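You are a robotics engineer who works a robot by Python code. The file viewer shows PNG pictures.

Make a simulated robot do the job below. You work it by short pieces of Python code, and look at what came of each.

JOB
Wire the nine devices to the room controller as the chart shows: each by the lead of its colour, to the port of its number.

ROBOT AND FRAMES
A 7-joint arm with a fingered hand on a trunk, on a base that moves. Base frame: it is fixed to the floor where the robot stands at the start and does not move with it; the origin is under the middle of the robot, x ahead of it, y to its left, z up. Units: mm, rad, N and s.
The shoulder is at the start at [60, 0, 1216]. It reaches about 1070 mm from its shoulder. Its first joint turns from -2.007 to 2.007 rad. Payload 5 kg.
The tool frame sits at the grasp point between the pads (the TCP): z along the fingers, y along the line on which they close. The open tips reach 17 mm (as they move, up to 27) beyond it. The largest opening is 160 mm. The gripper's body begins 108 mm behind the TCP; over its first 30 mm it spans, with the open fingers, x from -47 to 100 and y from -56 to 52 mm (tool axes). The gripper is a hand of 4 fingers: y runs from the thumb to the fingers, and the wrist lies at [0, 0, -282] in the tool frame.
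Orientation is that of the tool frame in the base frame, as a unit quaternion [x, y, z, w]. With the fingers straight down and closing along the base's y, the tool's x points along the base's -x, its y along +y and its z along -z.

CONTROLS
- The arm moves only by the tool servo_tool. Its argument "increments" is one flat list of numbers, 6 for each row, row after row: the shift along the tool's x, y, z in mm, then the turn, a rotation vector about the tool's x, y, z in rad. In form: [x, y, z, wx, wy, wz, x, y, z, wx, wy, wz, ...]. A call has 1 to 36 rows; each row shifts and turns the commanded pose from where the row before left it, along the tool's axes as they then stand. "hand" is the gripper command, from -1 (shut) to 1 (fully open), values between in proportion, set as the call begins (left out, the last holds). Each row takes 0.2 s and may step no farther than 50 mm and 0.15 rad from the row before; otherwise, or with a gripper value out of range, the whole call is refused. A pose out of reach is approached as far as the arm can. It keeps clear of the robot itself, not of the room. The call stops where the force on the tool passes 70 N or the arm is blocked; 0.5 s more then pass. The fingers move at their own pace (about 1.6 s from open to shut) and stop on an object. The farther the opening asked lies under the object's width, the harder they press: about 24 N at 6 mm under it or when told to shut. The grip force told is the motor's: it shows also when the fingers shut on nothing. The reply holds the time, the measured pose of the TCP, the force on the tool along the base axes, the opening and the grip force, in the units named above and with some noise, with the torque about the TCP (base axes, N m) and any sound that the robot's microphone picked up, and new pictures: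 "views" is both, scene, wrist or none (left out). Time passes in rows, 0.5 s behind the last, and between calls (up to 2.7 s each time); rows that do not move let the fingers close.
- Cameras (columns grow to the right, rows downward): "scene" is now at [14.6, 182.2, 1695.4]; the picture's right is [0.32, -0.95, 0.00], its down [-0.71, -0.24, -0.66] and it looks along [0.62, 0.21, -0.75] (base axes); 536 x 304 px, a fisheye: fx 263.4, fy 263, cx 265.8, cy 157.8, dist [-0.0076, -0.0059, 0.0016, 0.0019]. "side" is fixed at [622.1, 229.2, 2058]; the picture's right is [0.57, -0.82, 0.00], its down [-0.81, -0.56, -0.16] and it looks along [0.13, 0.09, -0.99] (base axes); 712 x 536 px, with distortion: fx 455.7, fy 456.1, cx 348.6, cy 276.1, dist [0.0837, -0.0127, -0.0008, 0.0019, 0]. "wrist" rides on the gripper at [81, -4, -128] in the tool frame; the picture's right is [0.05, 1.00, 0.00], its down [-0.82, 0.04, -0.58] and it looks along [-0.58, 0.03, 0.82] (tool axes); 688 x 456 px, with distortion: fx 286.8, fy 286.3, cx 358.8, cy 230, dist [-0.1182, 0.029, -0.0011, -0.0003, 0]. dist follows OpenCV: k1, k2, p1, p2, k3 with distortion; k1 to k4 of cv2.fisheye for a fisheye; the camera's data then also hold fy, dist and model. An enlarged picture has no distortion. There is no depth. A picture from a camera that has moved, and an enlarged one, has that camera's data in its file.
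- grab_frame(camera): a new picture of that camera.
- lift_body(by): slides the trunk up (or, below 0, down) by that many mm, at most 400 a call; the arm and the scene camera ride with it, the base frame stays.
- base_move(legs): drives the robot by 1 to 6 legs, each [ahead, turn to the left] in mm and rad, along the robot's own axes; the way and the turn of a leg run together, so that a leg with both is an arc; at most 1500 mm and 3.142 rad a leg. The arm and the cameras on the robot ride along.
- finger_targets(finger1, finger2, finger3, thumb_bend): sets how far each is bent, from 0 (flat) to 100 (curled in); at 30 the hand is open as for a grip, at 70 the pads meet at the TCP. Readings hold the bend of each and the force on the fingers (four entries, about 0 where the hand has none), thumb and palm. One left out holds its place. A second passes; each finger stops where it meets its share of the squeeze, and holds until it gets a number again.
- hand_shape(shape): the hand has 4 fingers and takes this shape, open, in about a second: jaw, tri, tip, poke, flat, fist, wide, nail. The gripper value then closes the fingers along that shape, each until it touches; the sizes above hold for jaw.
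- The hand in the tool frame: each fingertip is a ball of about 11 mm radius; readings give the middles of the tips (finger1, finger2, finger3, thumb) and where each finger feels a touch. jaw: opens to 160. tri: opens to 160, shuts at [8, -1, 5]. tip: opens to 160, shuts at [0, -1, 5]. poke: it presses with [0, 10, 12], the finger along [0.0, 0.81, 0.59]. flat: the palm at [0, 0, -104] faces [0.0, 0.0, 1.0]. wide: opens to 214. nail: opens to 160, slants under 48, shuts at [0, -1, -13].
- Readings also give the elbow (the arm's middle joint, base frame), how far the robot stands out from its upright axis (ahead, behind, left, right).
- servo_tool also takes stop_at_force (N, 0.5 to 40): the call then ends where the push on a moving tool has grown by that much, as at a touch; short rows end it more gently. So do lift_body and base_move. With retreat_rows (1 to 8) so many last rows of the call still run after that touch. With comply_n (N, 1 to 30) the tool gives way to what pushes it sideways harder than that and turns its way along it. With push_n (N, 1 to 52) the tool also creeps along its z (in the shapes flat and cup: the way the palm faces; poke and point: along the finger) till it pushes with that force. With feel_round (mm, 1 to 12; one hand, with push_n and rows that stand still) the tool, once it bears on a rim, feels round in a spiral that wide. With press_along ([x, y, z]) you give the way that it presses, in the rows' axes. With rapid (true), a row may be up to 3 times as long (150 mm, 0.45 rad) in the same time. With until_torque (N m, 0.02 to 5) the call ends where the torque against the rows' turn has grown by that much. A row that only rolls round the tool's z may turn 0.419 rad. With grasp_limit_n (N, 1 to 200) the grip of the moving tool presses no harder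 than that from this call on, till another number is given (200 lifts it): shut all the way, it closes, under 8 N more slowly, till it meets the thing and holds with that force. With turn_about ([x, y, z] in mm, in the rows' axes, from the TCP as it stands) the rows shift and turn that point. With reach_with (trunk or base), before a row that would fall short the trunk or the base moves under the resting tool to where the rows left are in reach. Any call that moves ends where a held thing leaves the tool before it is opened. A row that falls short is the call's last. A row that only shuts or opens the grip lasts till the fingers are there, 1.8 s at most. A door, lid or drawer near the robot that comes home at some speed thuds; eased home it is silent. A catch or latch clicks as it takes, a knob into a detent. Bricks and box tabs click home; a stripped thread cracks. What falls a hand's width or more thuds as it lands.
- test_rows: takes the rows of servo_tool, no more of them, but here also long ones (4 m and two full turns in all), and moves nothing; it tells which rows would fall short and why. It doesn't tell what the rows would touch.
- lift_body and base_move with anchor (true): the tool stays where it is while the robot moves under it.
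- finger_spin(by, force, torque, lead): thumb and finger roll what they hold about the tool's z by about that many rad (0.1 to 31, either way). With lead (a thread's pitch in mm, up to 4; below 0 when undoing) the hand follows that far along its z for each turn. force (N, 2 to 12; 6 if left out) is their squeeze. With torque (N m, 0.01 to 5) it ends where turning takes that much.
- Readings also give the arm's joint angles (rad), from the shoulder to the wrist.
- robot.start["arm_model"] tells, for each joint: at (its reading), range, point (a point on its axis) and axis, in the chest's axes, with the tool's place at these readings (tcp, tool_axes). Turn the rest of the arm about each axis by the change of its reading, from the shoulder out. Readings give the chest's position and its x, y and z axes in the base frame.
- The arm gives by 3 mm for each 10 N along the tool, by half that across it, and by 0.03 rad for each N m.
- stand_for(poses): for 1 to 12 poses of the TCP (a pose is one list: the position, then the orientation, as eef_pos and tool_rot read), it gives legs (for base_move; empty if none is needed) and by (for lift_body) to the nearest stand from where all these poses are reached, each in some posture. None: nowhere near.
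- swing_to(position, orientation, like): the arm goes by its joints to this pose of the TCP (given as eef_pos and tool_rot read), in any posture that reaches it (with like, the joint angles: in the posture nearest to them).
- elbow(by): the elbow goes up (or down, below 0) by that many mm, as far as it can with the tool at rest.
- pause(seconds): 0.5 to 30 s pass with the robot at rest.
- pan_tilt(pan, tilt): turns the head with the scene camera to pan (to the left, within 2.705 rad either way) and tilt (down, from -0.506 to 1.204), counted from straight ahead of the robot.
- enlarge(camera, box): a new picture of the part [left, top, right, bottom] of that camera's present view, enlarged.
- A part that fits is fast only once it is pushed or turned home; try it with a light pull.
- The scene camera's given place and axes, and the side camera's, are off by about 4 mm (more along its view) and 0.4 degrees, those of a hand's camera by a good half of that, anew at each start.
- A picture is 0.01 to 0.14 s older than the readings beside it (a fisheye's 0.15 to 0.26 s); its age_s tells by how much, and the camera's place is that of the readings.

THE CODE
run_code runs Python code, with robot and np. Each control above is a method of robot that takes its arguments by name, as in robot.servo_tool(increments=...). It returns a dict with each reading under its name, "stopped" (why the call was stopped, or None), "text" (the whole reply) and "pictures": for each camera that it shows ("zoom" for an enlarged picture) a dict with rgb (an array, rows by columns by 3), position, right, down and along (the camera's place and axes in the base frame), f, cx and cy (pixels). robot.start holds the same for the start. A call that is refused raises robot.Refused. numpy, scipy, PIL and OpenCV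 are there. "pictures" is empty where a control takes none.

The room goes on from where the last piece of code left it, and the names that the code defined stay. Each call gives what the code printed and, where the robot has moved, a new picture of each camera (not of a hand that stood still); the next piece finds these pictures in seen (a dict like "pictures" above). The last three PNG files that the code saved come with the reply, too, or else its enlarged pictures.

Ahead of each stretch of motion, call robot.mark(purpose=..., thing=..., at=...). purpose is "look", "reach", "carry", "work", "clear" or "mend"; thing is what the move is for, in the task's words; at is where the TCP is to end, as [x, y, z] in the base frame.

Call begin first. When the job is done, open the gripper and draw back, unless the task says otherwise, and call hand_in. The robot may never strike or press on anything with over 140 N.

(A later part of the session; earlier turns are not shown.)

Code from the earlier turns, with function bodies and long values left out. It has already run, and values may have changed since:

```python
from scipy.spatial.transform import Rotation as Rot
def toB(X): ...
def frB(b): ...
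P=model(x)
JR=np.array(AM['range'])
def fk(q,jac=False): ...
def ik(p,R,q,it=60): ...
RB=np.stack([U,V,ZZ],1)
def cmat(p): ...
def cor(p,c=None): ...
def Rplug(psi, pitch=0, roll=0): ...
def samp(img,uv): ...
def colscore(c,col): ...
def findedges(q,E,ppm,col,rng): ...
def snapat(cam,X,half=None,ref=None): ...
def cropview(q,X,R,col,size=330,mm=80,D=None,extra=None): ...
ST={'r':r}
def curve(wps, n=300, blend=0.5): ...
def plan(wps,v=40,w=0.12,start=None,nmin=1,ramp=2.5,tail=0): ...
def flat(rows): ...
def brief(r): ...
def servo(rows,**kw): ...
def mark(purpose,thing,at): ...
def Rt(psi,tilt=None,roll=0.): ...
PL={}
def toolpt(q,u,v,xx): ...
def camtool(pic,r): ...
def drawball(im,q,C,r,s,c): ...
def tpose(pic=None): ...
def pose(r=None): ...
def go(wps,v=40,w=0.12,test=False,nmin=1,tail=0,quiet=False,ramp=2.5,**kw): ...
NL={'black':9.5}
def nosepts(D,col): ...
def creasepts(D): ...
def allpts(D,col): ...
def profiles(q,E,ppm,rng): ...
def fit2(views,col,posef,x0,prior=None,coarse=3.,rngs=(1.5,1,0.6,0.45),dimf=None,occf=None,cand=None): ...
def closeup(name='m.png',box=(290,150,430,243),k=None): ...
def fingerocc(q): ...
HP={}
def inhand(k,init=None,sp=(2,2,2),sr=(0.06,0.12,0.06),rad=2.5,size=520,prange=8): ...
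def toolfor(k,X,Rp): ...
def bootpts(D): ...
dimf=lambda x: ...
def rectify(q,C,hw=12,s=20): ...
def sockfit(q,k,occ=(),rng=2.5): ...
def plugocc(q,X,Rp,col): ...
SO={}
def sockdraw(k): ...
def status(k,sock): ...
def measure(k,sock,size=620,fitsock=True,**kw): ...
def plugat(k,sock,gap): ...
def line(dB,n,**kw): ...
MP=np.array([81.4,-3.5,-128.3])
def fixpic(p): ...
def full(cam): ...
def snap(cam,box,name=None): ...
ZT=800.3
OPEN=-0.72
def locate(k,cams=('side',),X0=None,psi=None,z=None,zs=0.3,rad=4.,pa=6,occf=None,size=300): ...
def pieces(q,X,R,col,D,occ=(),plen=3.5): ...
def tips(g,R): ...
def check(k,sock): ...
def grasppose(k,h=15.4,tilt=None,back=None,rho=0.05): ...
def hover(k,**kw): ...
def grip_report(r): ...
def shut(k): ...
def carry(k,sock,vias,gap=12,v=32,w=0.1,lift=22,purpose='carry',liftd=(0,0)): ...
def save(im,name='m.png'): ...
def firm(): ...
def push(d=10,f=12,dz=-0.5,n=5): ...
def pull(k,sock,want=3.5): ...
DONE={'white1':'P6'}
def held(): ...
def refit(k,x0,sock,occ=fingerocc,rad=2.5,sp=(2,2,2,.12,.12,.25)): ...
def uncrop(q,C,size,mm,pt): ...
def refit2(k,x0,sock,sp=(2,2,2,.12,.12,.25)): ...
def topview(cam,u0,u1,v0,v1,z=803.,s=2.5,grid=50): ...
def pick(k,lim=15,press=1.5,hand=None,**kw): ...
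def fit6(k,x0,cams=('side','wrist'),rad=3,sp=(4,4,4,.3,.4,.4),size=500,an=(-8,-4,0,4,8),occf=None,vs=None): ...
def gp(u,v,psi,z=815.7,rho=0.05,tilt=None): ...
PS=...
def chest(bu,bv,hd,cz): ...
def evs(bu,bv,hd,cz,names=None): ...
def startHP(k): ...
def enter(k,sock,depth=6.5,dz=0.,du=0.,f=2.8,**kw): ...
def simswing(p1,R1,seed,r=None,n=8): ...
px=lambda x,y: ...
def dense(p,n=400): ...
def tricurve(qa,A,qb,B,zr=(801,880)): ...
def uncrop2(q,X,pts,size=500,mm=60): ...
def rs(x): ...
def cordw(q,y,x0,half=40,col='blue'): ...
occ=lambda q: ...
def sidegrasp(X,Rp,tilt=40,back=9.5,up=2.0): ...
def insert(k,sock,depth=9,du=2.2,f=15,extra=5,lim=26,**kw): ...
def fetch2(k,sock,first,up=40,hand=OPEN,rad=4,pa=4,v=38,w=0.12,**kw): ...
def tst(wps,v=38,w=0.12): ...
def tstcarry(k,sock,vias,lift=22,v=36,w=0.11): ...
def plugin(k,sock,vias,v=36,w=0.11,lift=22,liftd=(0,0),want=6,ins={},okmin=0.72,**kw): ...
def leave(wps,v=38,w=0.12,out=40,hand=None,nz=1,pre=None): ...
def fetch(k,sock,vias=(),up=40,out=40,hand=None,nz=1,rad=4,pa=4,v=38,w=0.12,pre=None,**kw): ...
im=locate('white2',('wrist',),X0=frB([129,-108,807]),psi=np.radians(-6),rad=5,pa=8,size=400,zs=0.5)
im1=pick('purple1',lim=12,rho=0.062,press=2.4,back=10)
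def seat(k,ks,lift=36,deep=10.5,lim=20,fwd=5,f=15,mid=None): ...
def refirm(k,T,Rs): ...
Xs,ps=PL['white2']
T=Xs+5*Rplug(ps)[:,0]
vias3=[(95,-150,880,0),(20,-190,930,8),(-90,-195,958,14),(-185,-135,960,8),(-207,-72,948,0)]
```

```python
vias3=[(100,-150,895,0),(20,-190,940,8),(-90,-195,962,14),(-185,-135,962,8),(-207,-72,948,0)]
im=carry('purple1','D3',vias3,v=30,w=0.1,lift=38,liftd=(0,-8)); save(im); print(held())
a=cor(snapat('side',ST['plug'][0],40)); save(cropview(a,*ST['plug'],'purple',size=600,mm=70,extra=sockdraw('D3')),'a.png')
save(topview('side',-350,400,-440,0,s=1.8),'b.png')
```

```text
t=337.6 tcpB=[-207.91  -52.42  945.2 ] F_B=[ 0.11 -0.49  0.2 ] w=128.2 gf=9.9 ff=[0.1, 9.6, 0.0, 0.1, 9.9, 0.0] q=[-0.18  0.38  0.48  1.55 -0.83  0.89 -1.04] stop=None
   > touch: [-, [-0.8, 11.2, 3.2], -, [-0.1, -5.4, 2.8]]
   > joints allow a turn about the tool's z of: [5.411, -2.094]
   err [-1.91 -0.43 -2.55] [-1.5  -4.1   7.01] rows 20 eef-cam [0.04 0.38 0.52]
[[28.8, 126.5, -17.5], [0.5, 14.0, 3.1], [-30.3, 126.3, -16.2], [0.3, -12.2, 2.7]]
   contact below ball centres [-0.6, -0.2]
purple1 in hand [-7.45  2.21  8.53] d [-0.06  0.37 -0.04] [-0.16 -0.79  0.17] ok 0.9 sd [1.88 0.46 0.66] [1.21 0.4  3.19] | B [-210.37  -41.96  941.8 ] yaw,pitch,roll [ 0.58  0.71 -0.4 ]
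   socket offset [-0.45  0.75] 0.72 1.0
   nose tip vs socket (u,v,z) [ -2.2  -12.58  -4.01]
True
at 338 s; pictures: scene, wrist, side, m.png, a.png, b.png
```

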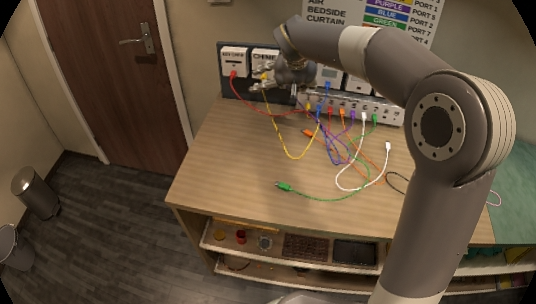

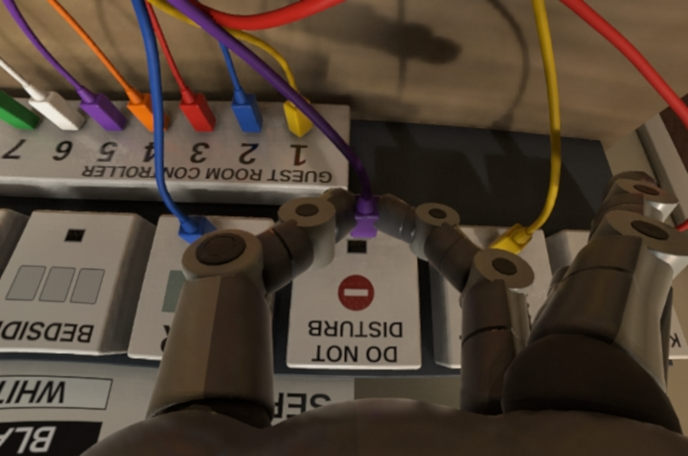

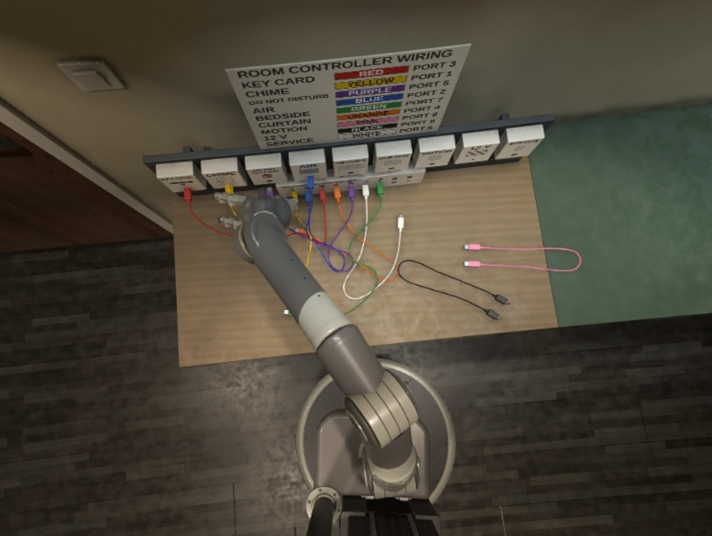

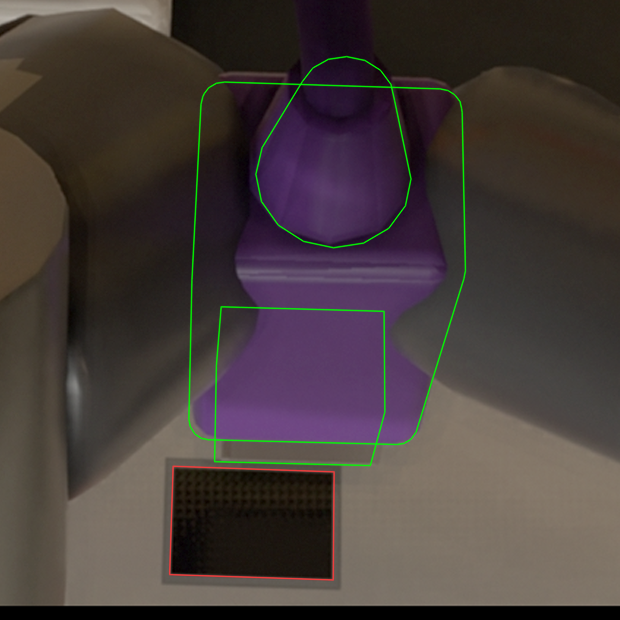

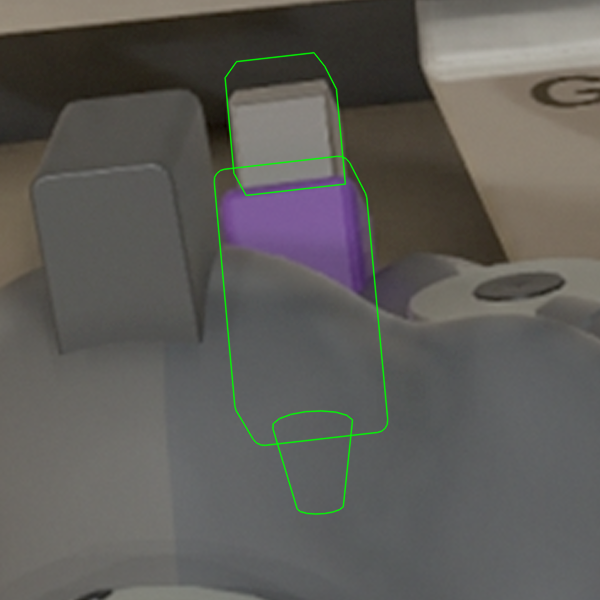

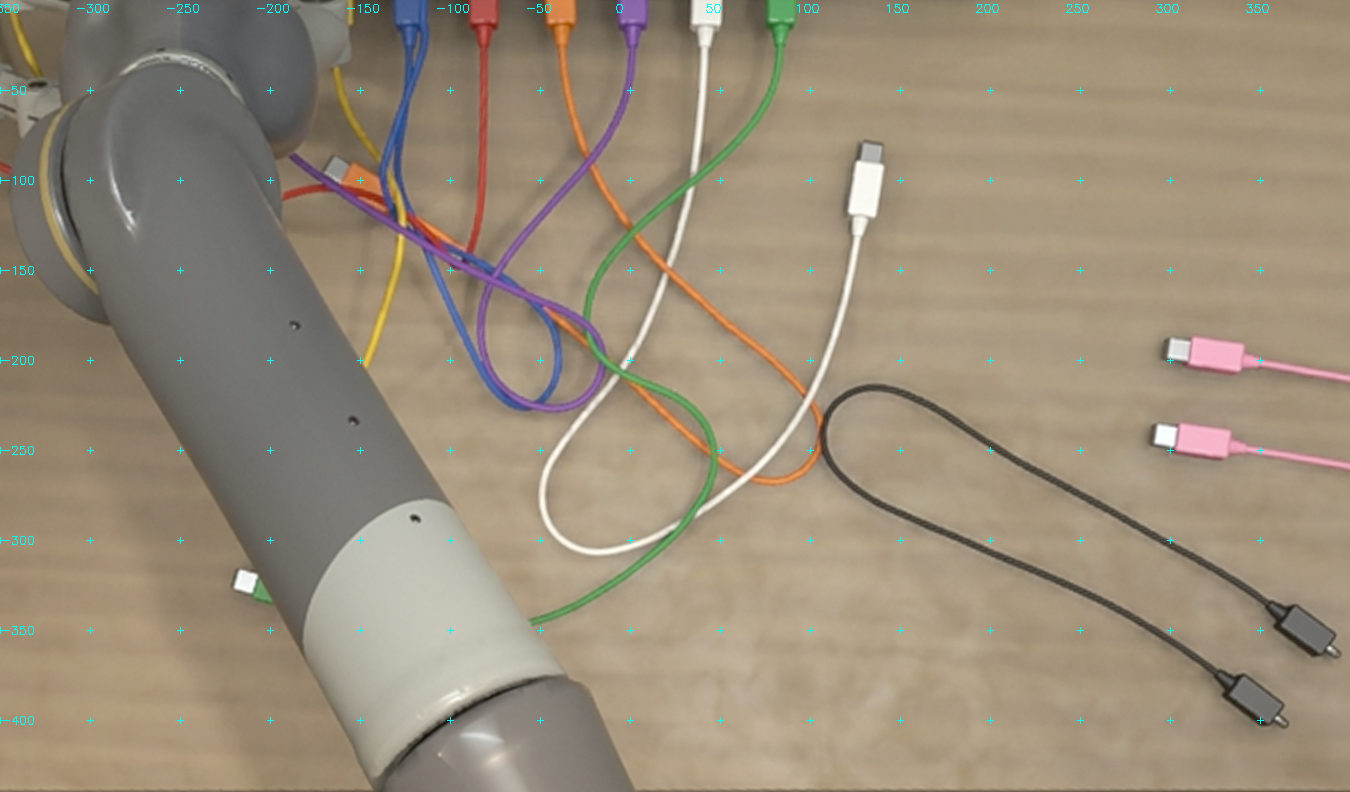

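```python
def rayfix(k,d):
    dirn=HP[k][0]-MP; dirn/=np.linalg.norm(dirn); HP[k]=(HP[k][0]-d*dirn,HP[k][1])
def insert2(k,sock,depth=8.5,extra=6,f=17,du=0.,**kw):
    H=HP[k]; im=enter(k,sock,depth=depth,f=5,**kw); r=ST['r']; HP[k]=H
    p,R=tpose(); X=p+R@H[0]; Rp=R@H[1]; Ln=NL.get(k[:-1],14); d=RB.T@(X+Rp[:,0]*(15+Ln)-SO.get(sock,P[sock])); print('   tip by arm',d)
    if d[1]<min(4.5,depth-3) or not held() or 'left the tool' in str(r['stopped']): save(im); print('NOT ENTERED'); return False
    r=line([du,min(13,Ln-d[1]+extra),-0.2],5,stop_at_force=f); grip_report(r); print(r['fingertips']); save(check(k,sock))
    return 'heard' in r['text']
rayfix('purple1',2.7)
ok=insert2('purple1','D3'); print(ok)
if ok: print(pull('purple1','D3',want=6)); DONE['purple1']='D3'
```

```text
t=340.3 tcpB=[-206.97  -31.38  947.2 ] F_B=[ 0.66 -3.36 -0.7 ] w=128.2 gf=10.3 ff=[0.0, 9.4, 0.0, 0.1, 10.6, 0.1] q=[-0.19  0.44  0.48  1.46 -0.84  0.94 -1.08] stop=None
   > touch: [-, [0.2, 10.2, 3.1], -, [-0.2, -5.9, 2.9]]
   > joints allow a turn about the tool's z of: [5.411, -1.92]
   err [-0.7  -1.97 -0.83] [ 3.94  0.27 -8.09] rows 9 eef-cam [-0.   -0.09 -0.06]
purple1 in hand [-6.02  1.73  6.29] d [ 0.04 -0.38  0.  ] [ 0.07  1.56 -0.63] ok 1.0 sd [0.98 0.41 0.37] [1.13 0.34 3.  ] | B [-208.71  -22.79  945.39] yaw,pitch,roll [-1.1  -1.34  0.08]
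   nose tip vs socket (u,v,z) [ 0.3   6.58 -1.47]
   tip by arm [-0.4   6.55 -0.68]
t=341.7 tcpB=[-206.36  -23.96  948.6 ] F_B=[  3.65 -14.7    0.4 ] w=128.3 gf=12.9 ff=[0.0, 9.7, 3.6, 0.0, 12.7, 0.0] q=[-0.18  0.46  0.48  1.42 -0.84  0.95 -1.11] stop=None
   > touch: [-, [-0.4, 9.5, 3.0], [-38.0, 125.9, -11.4], [-0.9, -5.5, 2.5]]
   > joints allow a turn about the tool's z of: [5.411, -1.92]
   > heard: snap
   contact below ball centres [-0.5, -0.9]
[[28.8, 126.5, -17.5], [0.5, 14.0, 3.1], [-30.2, 126.9, -17.1], [0.3, -12.2, 2.7]]
purple1 in hand [-5.72  1.7   6.66] d [ 0.   -0.41 -0.47] [ 0.42  1.19 -0.77] ok 0.89 sd [0.98 0.4  0.38] [1.16 0.48 3.  ] | B [-208.24  -15.33  946.22] yaw,pitch,roll [-0.31 -1.24  0.42]
   nose tip vs socket (u,v,z) [ 0.38 14.04 -0.59]
True
t=343.0 tcpB=[-205.77  -25.27  947.6 ] F_B=[1.94 2.69 0.9 ] w=128.8 gf=9.9 ff=[0.1, 9.0, 1.3, 0.0, 10.6, 0.0] q=[-0.18  0.45  0.48  1.44 -0.84  0.94 -1.09] stop=None
   > mean force: [2.73, 0.18, 1.34]
   > touch: [-, [-0.4, 10.0, 3.9], [-37.9, 127.5, -11.1], [-0.6, -6.1, 2.6]]
   > joints allow a turn about the tool's z of: [5.411, -1.92]
   PULL 2.2 N, moved -1.3
True
at 343 s; pictures: scene, wrist, side, m.png
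```

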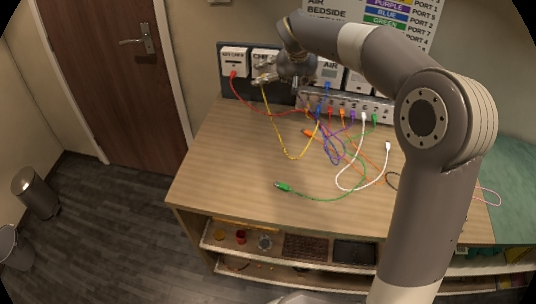

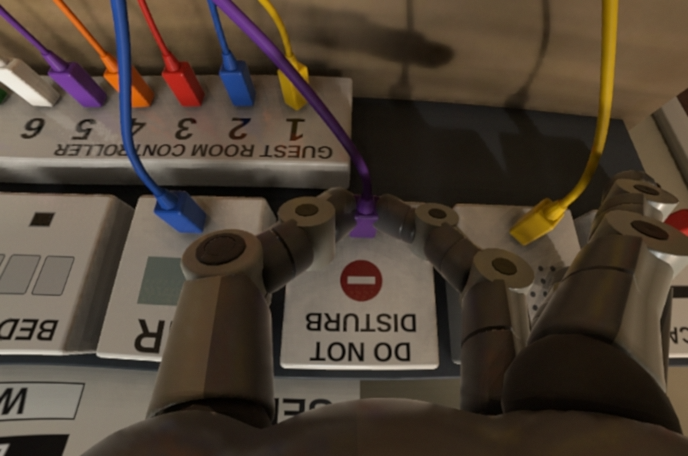

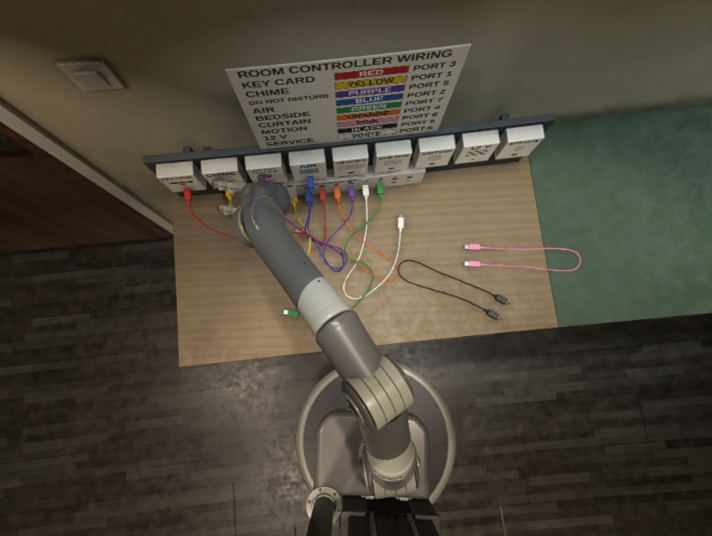

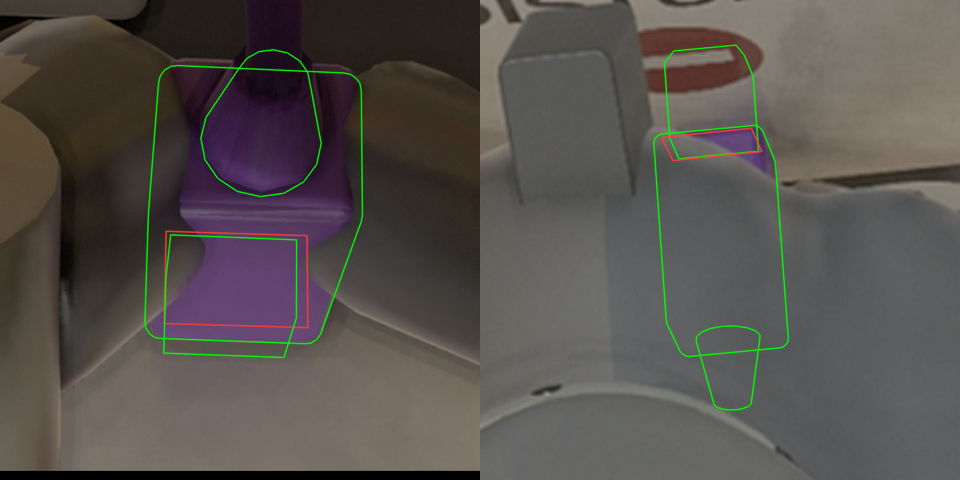

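```python
def best_post(p,R,bu,bv,hd,cz,n=40,fam=1):
    c,Rc=chest(bu,bv,hd,cz); pl,Rl=Rc.T@(p-c),Rc.T@R; rng=np.random.default_rng(0); out=[]
    for i in range(n):
        s=np.array([rng.uniform(-1,1.8),rng.uniform(0.2,1.5),rng.uniform(-0.5,2),rng.uniform(0.8,2.2),rng.uniform(-1.5,0.5),rng.uniform(0.4,1.8),rng.uniform(-2.9,0.5)])
        q,e=ik(pl,Rl,s,60)
        if e<1e-3 and q[5]*fam>0 and q[3]>0.3:
            el=c+Rc@fk(q,True)[3][3]; out.append((np.minimum(q-JR[:,0],JR[:,1]-q).min(),q,toB(el)))
    out=[o for o in out if o[2][2]>930]
    return max(out,key=lambda o:o[0]) if out else None
PS['pink1']=gp(321,-200,82); PS['pink2']=gp(314,-247,82); PS['green2']=gp(-197,-327,77); PS['D5']=gp(0,-12,0,948,0.12); PS['D6']=gp(104,-12,0,948,0.12);PS['P8']=gp(120,-12,0,850)
for st in [(300,-790,0,917),(400,-790,0,917),(400,-790,-0.4,980),(470,-790,0,980)]:
    print(st)
    for k in ('pink1','pink2','black2','D5','P8'):
        b=best_post(*PS[k],*st,n=24); print('  ',k,None if b is None else (round(b[0],2),b[1].round(2),b[2].round(0)))
```

```text
(300, -790, 0, 917)
   pink1 (np.float64(0.82), array([-0.23,  0.57, -0.78,  1.74,  0.43,  1.7 ,  1.84]), array([ 274., -497., 1227.]))
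   pink2 (np.float64(0.67), array([-0.23,  0.44, -0.74,  1.9 ,  0.4 ,  1.59,  1.87]), array([ 283., -537., 1254.]))
   black2 (np.float64(0.52), array([-0.17,  0.25,  0.05,  2.05, -0.89,  1.59,  0.56]), array([ 276., -600., 1283.]))
   D5 (np.float64(1.12), array([ 0.12,  0.84,  1.22,  1.23, -1.75,  1.49, -1.  ]), array([ 299., -430., 1165.]))
   P8 (np.float64(0.95), array([ 0.47,  0.79,  1.18,  1.61, -1.59,  1.05, -0.77]), array([ 396., -458., 1178.]))
(400, -790, 0, 917)
   pink1 (np.float64(0.73), array([-0.35,  0.47, -0.66,  1.83,  0.51,  1.49,  2.08]), array([ 353., -531., 1248.]))
   pink2 (np.float64(0.58), array([0.35, 0.29, 0.19, 1.99, 0.33, 1.2 , 2.36]), array([ 444., -588., 1276.]))
   black2 (np.float64(0.61), array([-0.04,  0.34,  0.44,  1.95, -0.94,  1.75,  0.73]), array([ 376., -568., 1270.]))
   D5 (np.float64(0.89), array([-0.39,  0.78,  0.55,  0.93, -1.26,  1.37, -1.07]), array([ 269., -464., 1168.]))
   P8 (np.float64(1.1), array([ 0.2 ,  0.83,  1.09,  1.46, -1.63,  1.15, -0.72]), array([ 426., -430., 1163.]))
(400, -790, -0.4, 980)
   pink1 (np.float64(0.69), array([-0.43,  0.5 , -0.2 ,  1.87,  0.52,  1.19,  2.22]), array([ 426., -517., 1302.]))
   pink2 (np.float64(0.54), array([-0.39,  0.4 , -0.14,  2.03,  0.54,  1.11,  2.21]), array([ 432., -549., 1322.]))
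   black2 (np.float64(0.62), array([-0.4 ,  0.5 ,  0.55,  1.95, -0.98,  1.65,  0.93]), array([ 402., -519., 1303.]))
   D5 (np.float64(0.92), array([-0.69,  0.94,  0.87,  0.95, -1.63,  1.42, -0.94]), array([ 300., -429., 1186.]))
   P8 (np.float64(1.11), array([-0.42,  0.79,  0.74,  1.46, -1.44,  0.91, -0.6 ]), array([ 392., -439., 1231.]))
(470, -790, 0, 980)
   pink1 (np.float64(0.66), array([-0.37,  0.52, -0.51,  1.9 ,  0.68,  1.26,  2.15]), array([ 407., -515., 1298.]))
   pink2 (np.float64(0.51), array([0.29, 0.39, 0.3 , 2.06, 0.47, 0.93, 2.45]), array([ 512., -552., 1323.]))
   black2 (np.float64(0.68), array([ 0.2 ,  0.71,  0.96,  1.89, -1.24,  1.86,  1.1 ]), array([ 492., -460., 1259.]))
   D5 (np.float64(0.71), array([-0.58,  0.94,  0.38,  0.75, -1.19,  1.34, -1.04]), array([ 274., -459., 1178.]))
   P8 (np.float64(1.16), array([-0.1 ,  0.85,  0.76,  1.37, -1.49,  1.  , -0.59]), array([ 412., -425., 1215.]))
at 343 s; pictures: none, as the robot has not moved
```

```python
def sweep(p,R,bu,bv,hd,cz,n=30,sel=lambda q:q[6]<0 and q[5]>0,seed=None):
    c,Rc=chest(bu,bv,hd,cz); pl,Rl=Rc.T@(p-c),Rc.T@R; rng=np.random.default_rng(0); out=[]
    for i in range(n):
        s=seed(rng) if seed else np.array([rng.uniform(0.3,1.8),rng.uniform(0.5,1.6),rng.uniform(0.8,2),rng.uniform(1.2,2.2),rng.uniform(-1.5,0),rng.uniform(0.6,1.6),rng.uniform(-2.9,-2.2)])
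        q,e=ik(pl,Rl,s,60)
        if e<1e-3 and sel(q) and q[3]>0.3: out.append((np.minimum(q-JR[:,0],JR[:,1]-q).min(),q,toB(c+Rc@fk(q,True)[3][3])))
    out=[o for o in out if o[2][2]>960]
    if not out: return None
    b=max(out,key=lambda o:o[0]); return round(b[0],2),b[1].round(2),b[2].round(0)
for st in [(300,-790,-0.4,917),(300,-790,-0.4,1000),(380,-790,-0.4,917),(380,-790,-0.4,1000),(460,-790,-0.2,917),(460,-790,-0.2,1000)]:
    print(st,[sweep(*PS[k],*st,n=16) for k in('pink2',)])
```

```text
(300, -790, -0.4, 917) [(np.float64(0.08), array([ 0.93,  1.35,  1.74,  1.91, -1.28,  1.51, -2.92]), array([ 679., -607., 1009.]))]
(300, -790, -0.4, 1000) [(np.float64(0.1), array([ 0.93,  1.44,  1.61,  1.96, -1.35,  1.38, -2.9 ]), array([ 686., -606., 1054.]))]
(380, -790, -0.4, 917) [(np.float64(0.3), array([ 0.81,  1.34,  1.75,  1.98, -1.3 ,  1.4 , -2.7 ]), array([ 740., -565., 1012.]))]
(380, -790, -0.4, 1000) [(np.float64(0.33), array([ 0.81,  1.43,  1.61,  2.03, -1.38,  1.27, -2.68]), array([ 747., -562., 1056.]))]
(460, -790, -0.2, 917) [(np.float64(0.49), array([ 0.88,  1.33,  1.76,  2.01, -1.33,  1.32, -2.51]), array([ 785., -522., 1015.]))]
(460, -790, -0.2, 1000) [(np.float64(0.5), array([ 0.88,  1.42,  1.61,  2.06, -1.42,  1.19, -2.48]), array([ 791., -517., 1061.]))]
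at 343 s; pictures: none, as the robot has not moved
```

```python
im=locate('white2',('side',),rad=3,pa=4,size=500); save(im,'a.png')
via=[(frB([-150,-150,1000]),Rt(0,None,-0.03)),(frB([20,-170,965]),Rt(np.radians(-3),None,-0.03))]
print(fetch('white2','D9',vias=via,up=45,hand=-0.68,rho=0.068))
```

```text
white2 [ 129.66 -108.15  806.98] -9.4 moved [ 0.9  -0.42  0.38] ok 0.68
{'f1': array([  -1.13, -138.82,  813.27]), 'f3': array([  4.63, -89.66, 847.18]), 'cam': array([ 107.91, -263.89,  852.22])}
t=347.5 tcpB=[ 122.72 -136.63  844.3 ] F_B=[-0.85 -0.06  0.4 ] w=25.4 gf=0.0 ff=[0.1, 0.0, 0.0, 0.0, 0.0, 0.1] q=[ 0.22  0.17  0.19  2.08 -0.13  0.34 -1.67] stop=None
   > joints allow a turn about the tool's z of: [5.934, -2.094]
   err [-1.94 -2.77  0.51]
white2 [ 129.83 -107.8   806.7 ] -9.4 moved [ 0.17  0.35 -0.28] ok 0.89
True
at 348 s; pictures: scene, wrist, side, a.png, m.png
```

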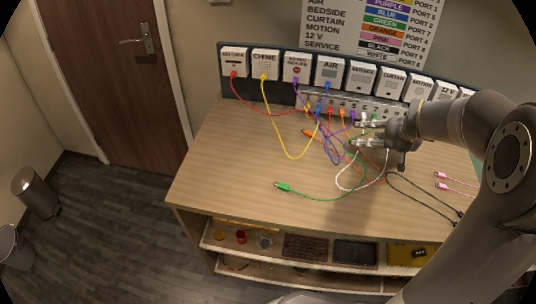

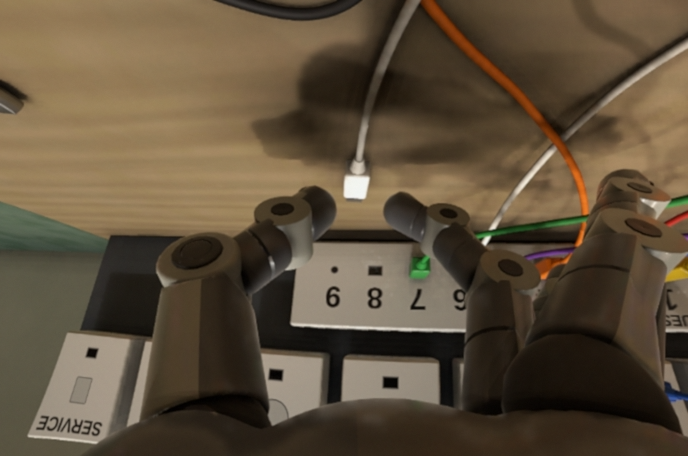

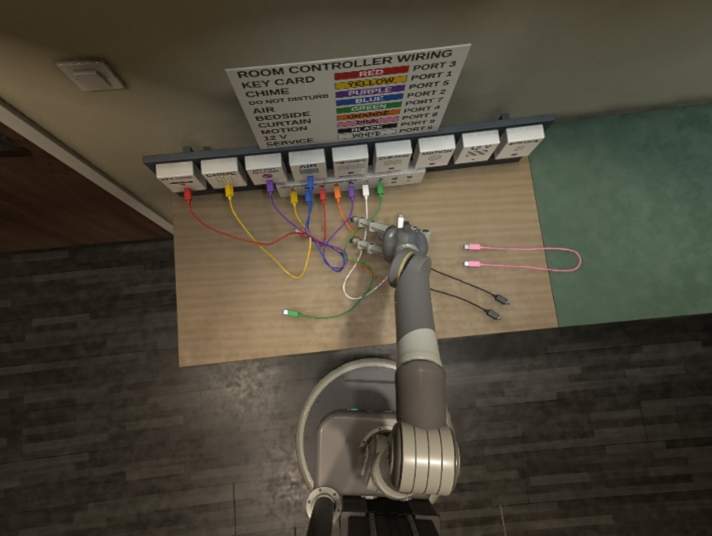

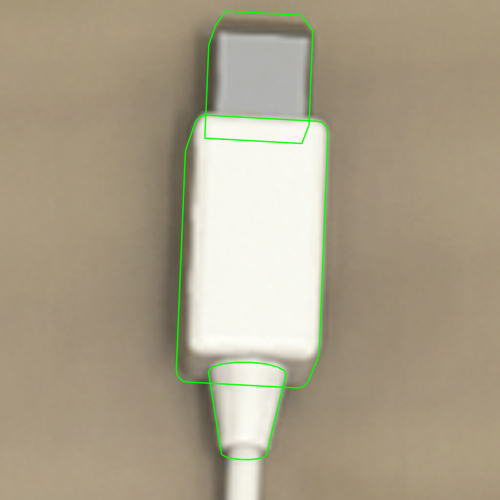

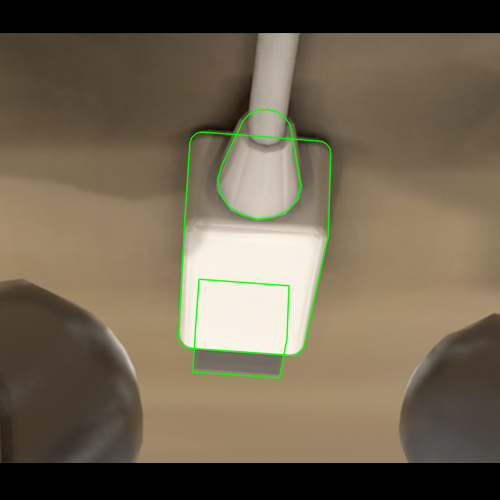

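```python
im1=pick('white2',lim=14,rho=0.066,press=2.8,back=11,hand=OPEN); print(held()); save(im1)
vias9=[(200,-125,868,-18),(310,-125,920,-18),(395,-95,943,-6),(416,-64,945,0)]
print(tstcarry('white2','D9',vias9))
```

```text
t=349.5 tcpB=[ 128.17 -120.44  819.  ] F_B=[-0.5   0.04  4.6 ] w=22.8 gf=0.0 ff=[0.0, 0.0, 0.1, 0.1, 4.3, 0.0] q=[ 0.22  0.25  0.18  2.05 -0.14  0.28 -1.65] stop=None
   > touch: [-, -, -, [7.9, -27.1, 19.2]]
   > joints allow a turn about the tool's z of: [5.934, -2.094]
   err [1.24 0.91 2.1 ] [ 0.99 -4.48  1.07] rows 9 eef-cam [0.3  0.04 0.05]
t=350.5 tcpB=[ 127.59 -121.26  819.3 ] F_B=[ 1.2  -0.91  5.  ] w=133.0 gf=7.5 ff=[0.0, 5.0, 0.0, 0.0, 9.2, 0.0] q=[ 0.21  0.25  0.18  2.05 -0.14  0.28 -1.65] stop=None
   > mean force: [0.38, -0.44, 4.8]
   > touch: [-, [0.9, 7.5, 4.4], -, [4.4, -14.9, 11.7]]
[[30.2, 124.5, -15.5], [0.3, 16.3, 4.6], [-29.6, 123.0, -12.9], [-0.1, -19.2, 3.8]] [2.0, 68.0, 2.0, 66.0]
   contact below ball centres [0.0, 9.1]
white2 in hand [-3.71 -0.69 16.24] d [-1.07  0.79  1.31] [ 2.56 -0.05  0.5 ] ok 0.77 sd [0.5  0.07 0.21] [0.55 0.16 0.27] | B [ 129.97 -109.05  808.03] yaw,pitch,roll [-8.86  0.06  2.56]
True
(15, 'every row is in reach')
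at 351 s; pictures: scene, wrist, side, m.png
```

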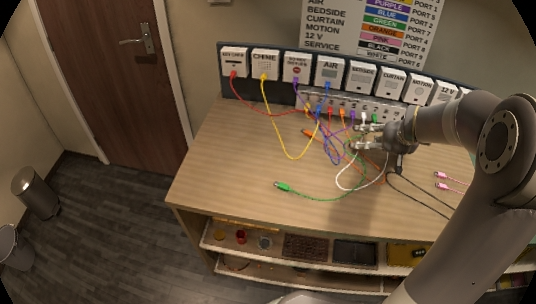

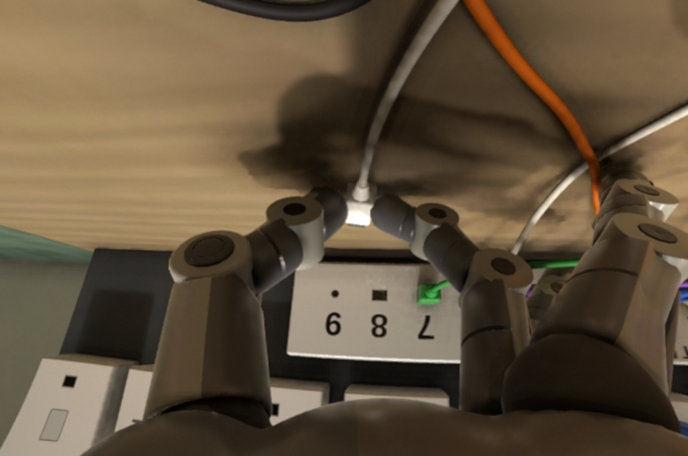

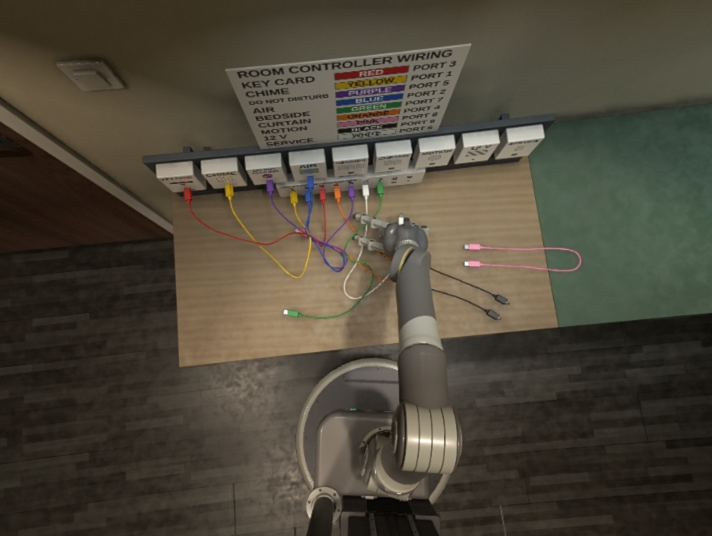

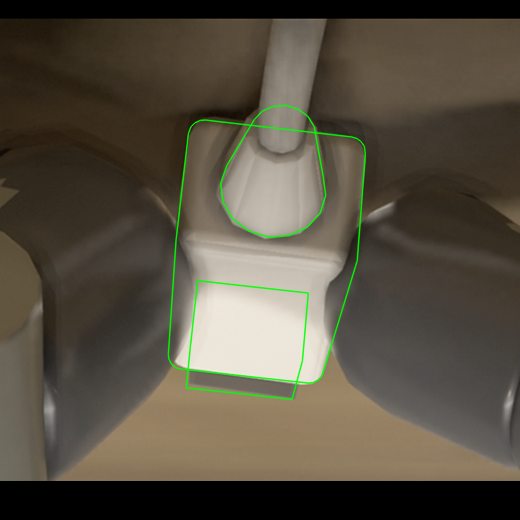

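```python
print(plugin('white2','D9',vias9,v=38,lift=24,liftd=(14,-3),okmin=0.62,ins=dict(extra=6,f=17)))
save(topview('side',-350,600,-440,0,s=1.5),'b.png')
```

```text
t=353.4 tcpB=[415.04 -54.68 950.8 ] F_B=[-0.57  0.1  -0.6 ] w=132.9 gf=4.5 ff=[0.0, 5.0, 0.1, 0.0, 4.6, 0.0] q=[ 0.66  0.59  0.24  1.18 -0.05  1.03 -2.62] stop=None
   > touch: [-, [1.0, 6.6, 5.1], -, [0.6, -8.8, 5.9]]
   > joints allow a turn about the tool's z of: [6.283, -0.698]
   err [ 0.31 -0.92 -5.26] [-4.68  2.94 -7.43] rows 13 eef-cam [-0.19 -0.08  0.43]
[[29.8, 124.0, -14.8], [0.3, 15.3, 4.0], [-29.6, 123.0, -12.9], [-0.1, -19.2, 3.8]]
   contact below ball centres [0.8, 2.8]
white2 in hand [-3.05 -0.68 14.84] d [-1.34  0.02  0.77] [ 2.98 -2.07 -0.32] ok 0.78 sd [0.52 0.06 0.24] [0.46 0.23 0.28] | B [416.31 -43.7  939.88] yaw,pitch,roll [-0.81  1.79  3.16]
   socket offset [-1.05 -0.45] 0.75 0.75
   nose tip vs socket (u,v,z) [  1.8  -14.34  -4.19]
t=355.9 tcpB=[415.99 -33.91 958.2 ] F_B=[-0.36 -1.94 -0.6 ] w=132.6 gf=6.1 ff=[0.0, 5.7, 0.0, 0.1, 5.3, 0.0] q=[ 0.58  0.64  0.2   1.06 -0.14  1.09 -2.6 ] stop=stopped in row 9: the force on the tool changed by as much as was asked; the commanded pose now lies on the row's line, as far along as the tool got
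   > touch: [-, [0.7, 7.1, 3.8], -, [1.0, -8.7, 6.4]]
   > joints allow a turn about the tool's z of: [6.109, -0.524]
   > stopped in row 9: the force on the tool changed by as much as was asked; the commanded pose now lies on the row's line, as far along as the tool got
   err [ 2.37 -2.7   2.29] [1.36 2.12 4.79] rows 9 eef-cam [ 0.23 -0.25  0.17]
white2 in hand [-2.84 -0.48 15.05] d [-0.07  0.17 -0.31] [1.14 0.65 1.  ] ok 0.72 sd [0.47 0.05 0.24] [0.46 0.23 0.28] | B [417.04 -23.13 946.98] yaw,pitch,roll [ 1.28 -0.56  1.26]
   nose tip vs socket (u,v,z) [1.48 6.24 1.72]
   contact below ball centres [-0.9, 4.0]
   nose tip vs socket (u,v,z) [1.48 6.24 1.72]
t=356.7 tcpB=[415.8  -33.22 957.5 ] F_B=[ 1.87 -1.36  0.  ] w=128.9 gf=12.3 ff=[0.0, 11.7, 0.1, 0.1, 12.7, 0.0] q=[ 0.58  0.64  0.2   1.06 -0.14  1.09 -2.6 ] stop=None
   > mean force: [-1.25, -2.16, 0.52]
   > touch: [-, [0.7, 9.5, 5.0], -, [1.1, -6.0, 6.8]]
   contact below ball centres [-0.2, 4.5]
t=358.1 tcpB=[418.51 -26.3  958.2 ] F_B=[ -2.07 -15.03   2.  ] w=128.1 gf=13.3 ff=[0.1, 14.8, 0.0, 0.0, 11.7, 0.1] q=[ 0.57  0.68  0.2   1.   -0.16  1.12 -2.59] stop=None
   > touch: [-, [0.7, 11.4, 5.4], -, [2.2, -5.3, 6.9]]
   > joints allow a turn about the tool's z of: [6.109, -0.524]
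   > heard: snap
   contact below ball centres [0.4, 5.4]
[[29.8, 124.0, -14.8], [0.2, 18.0, 4.4], [-29.7, 125.6, -16.5], [-0.4, -14.0, 3.3]]
white2 in hand [-2.22  3.3  15.39] d [-0.41  3.65 -1.12] [ 0.27 -0.77 -1.  ] ok 0.69 sd [0.53 0.05 0.28] [0.55 0.31 0.28] | B [416.05 -16.31 945.99] yaw,pitch,roll [ 0.09 -0.08  1.55]
   nose tip vs socket (u,v,z) [ 1.09 13.08  0.97]
t=359.1 tcpB=[418.12 -26.89 957.9 ] F_B=[3.06 3.83 0.8 ] w=128.5 gf=11.7 ff=[0.0, 11.0, 0.1, 0.0, 12.5, 0.0] q=[ 0.58  0.66  0.2   1.04 -0.15  1.1  -2.6 ] stop=None
   > mean force: [3.83, 0.33, 0.6]
   > touch: [-, [1.0, 10.0, 4.6], -, [1.3, -4.9, 7.0]]
   > joints allow a turn about the tool's z of: [6.109, -0.524]
   PULL 3.1 N, moved -0.6
True
True
at 359 s; pictures: scene, wrist, side, a.png, m.png, b.png
```

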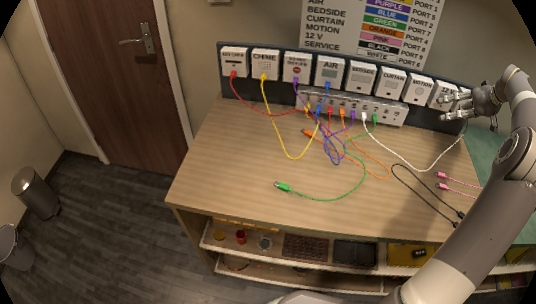

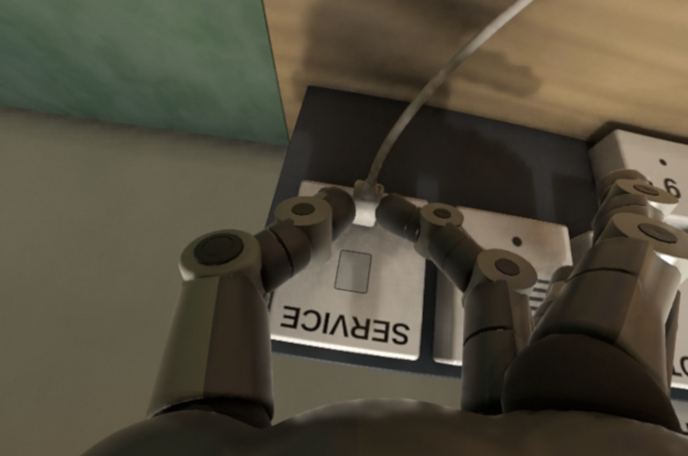

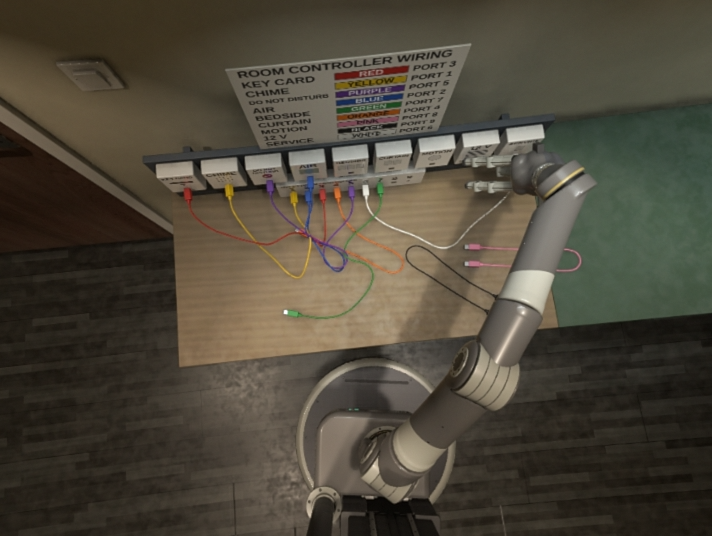

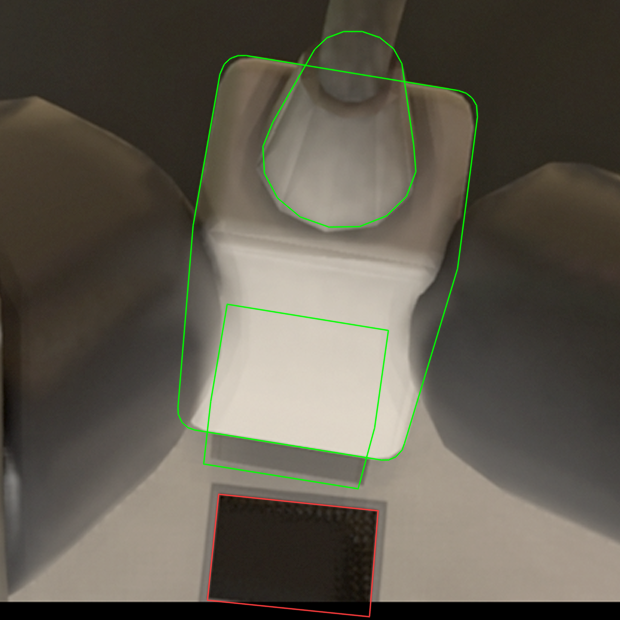

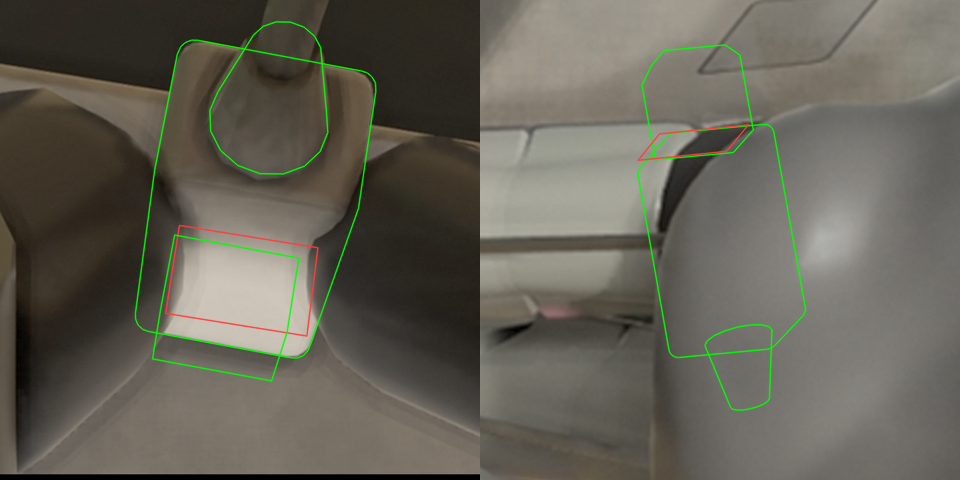

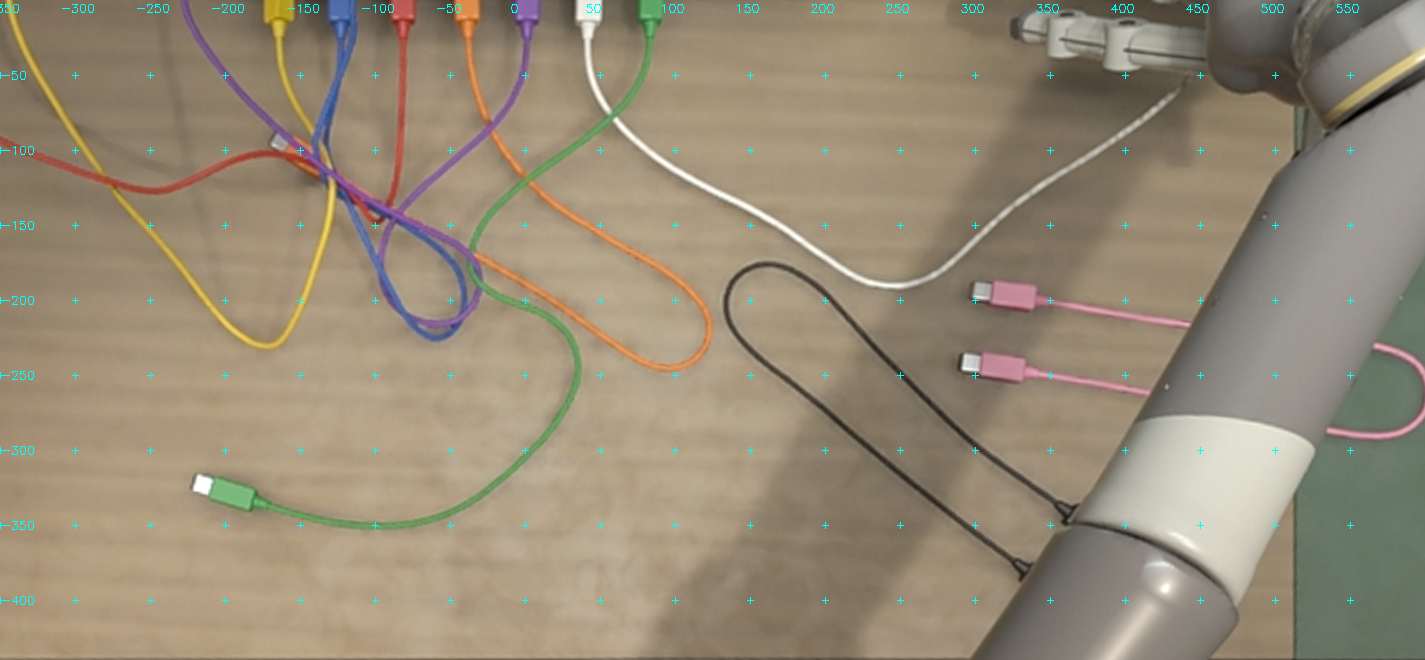

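```python
PL['black1']=(frB([373,-354,807]),np.radians(-129)); PL['black2']=(frB([343,-391,807]),np.radians(-129))
h,Rg=hover('black1',rho=0.066); print(tips(*grasppose('black1',rho=0.066)))
mark('reach','black lead, plug for port 9',grasppose('black1')[0])
wps=[(frB([400,-170,990]),Rt(np.radians(-30),None,-0.03)),(frB([375,-280,945]),Rt(np.radians(-85),None,-0.03)),(h+[0,0,45],Rg),(h+[0,0,8],Rg)]
r=leave(wps,hand=-0.7,w=0.13)
if r is not None:
    ims=[locate(k,('wrist',),size=500,rad=6,pa=6,zs=0.8) for k in('black1','black2')]; save(np.hstack(ims))
```

```text
{'f1': array([ 411.04, -225.15,  813.52]), 'f3': array([ 450.87, -254.52,  847.43]), 'cam': array([ 248.36, -258.12,  852.22])}
t=364.8 tcpB=[ 353.54 -341.18  851.2 ] F_B=[-0.47 -0.39  0.2 ] w=22.3 gf=0.1 ff=[0.1, 0.0, 0.1, 0.0, 0.1, 0.1] q=[ 0.13  0.36 -0.18  1.79 -0.97  1.42  0.05] stop=None
   > joints allow a turn about the tool's z of: [5.061, -3.142]
   err [ 0.44 -4.22 -0.59]
black1 [ 375.51 -354.34  806.34] -126.0 moved [ 2.51 -0.34 -0.66] ok 0.87
black2 [ 346.79 -393.29  806.36] -126.8 moved [ 3.79 -2.29 -0.64] ok 0.82
at 365 s; pictures: scene, wrist, side, m.png
```

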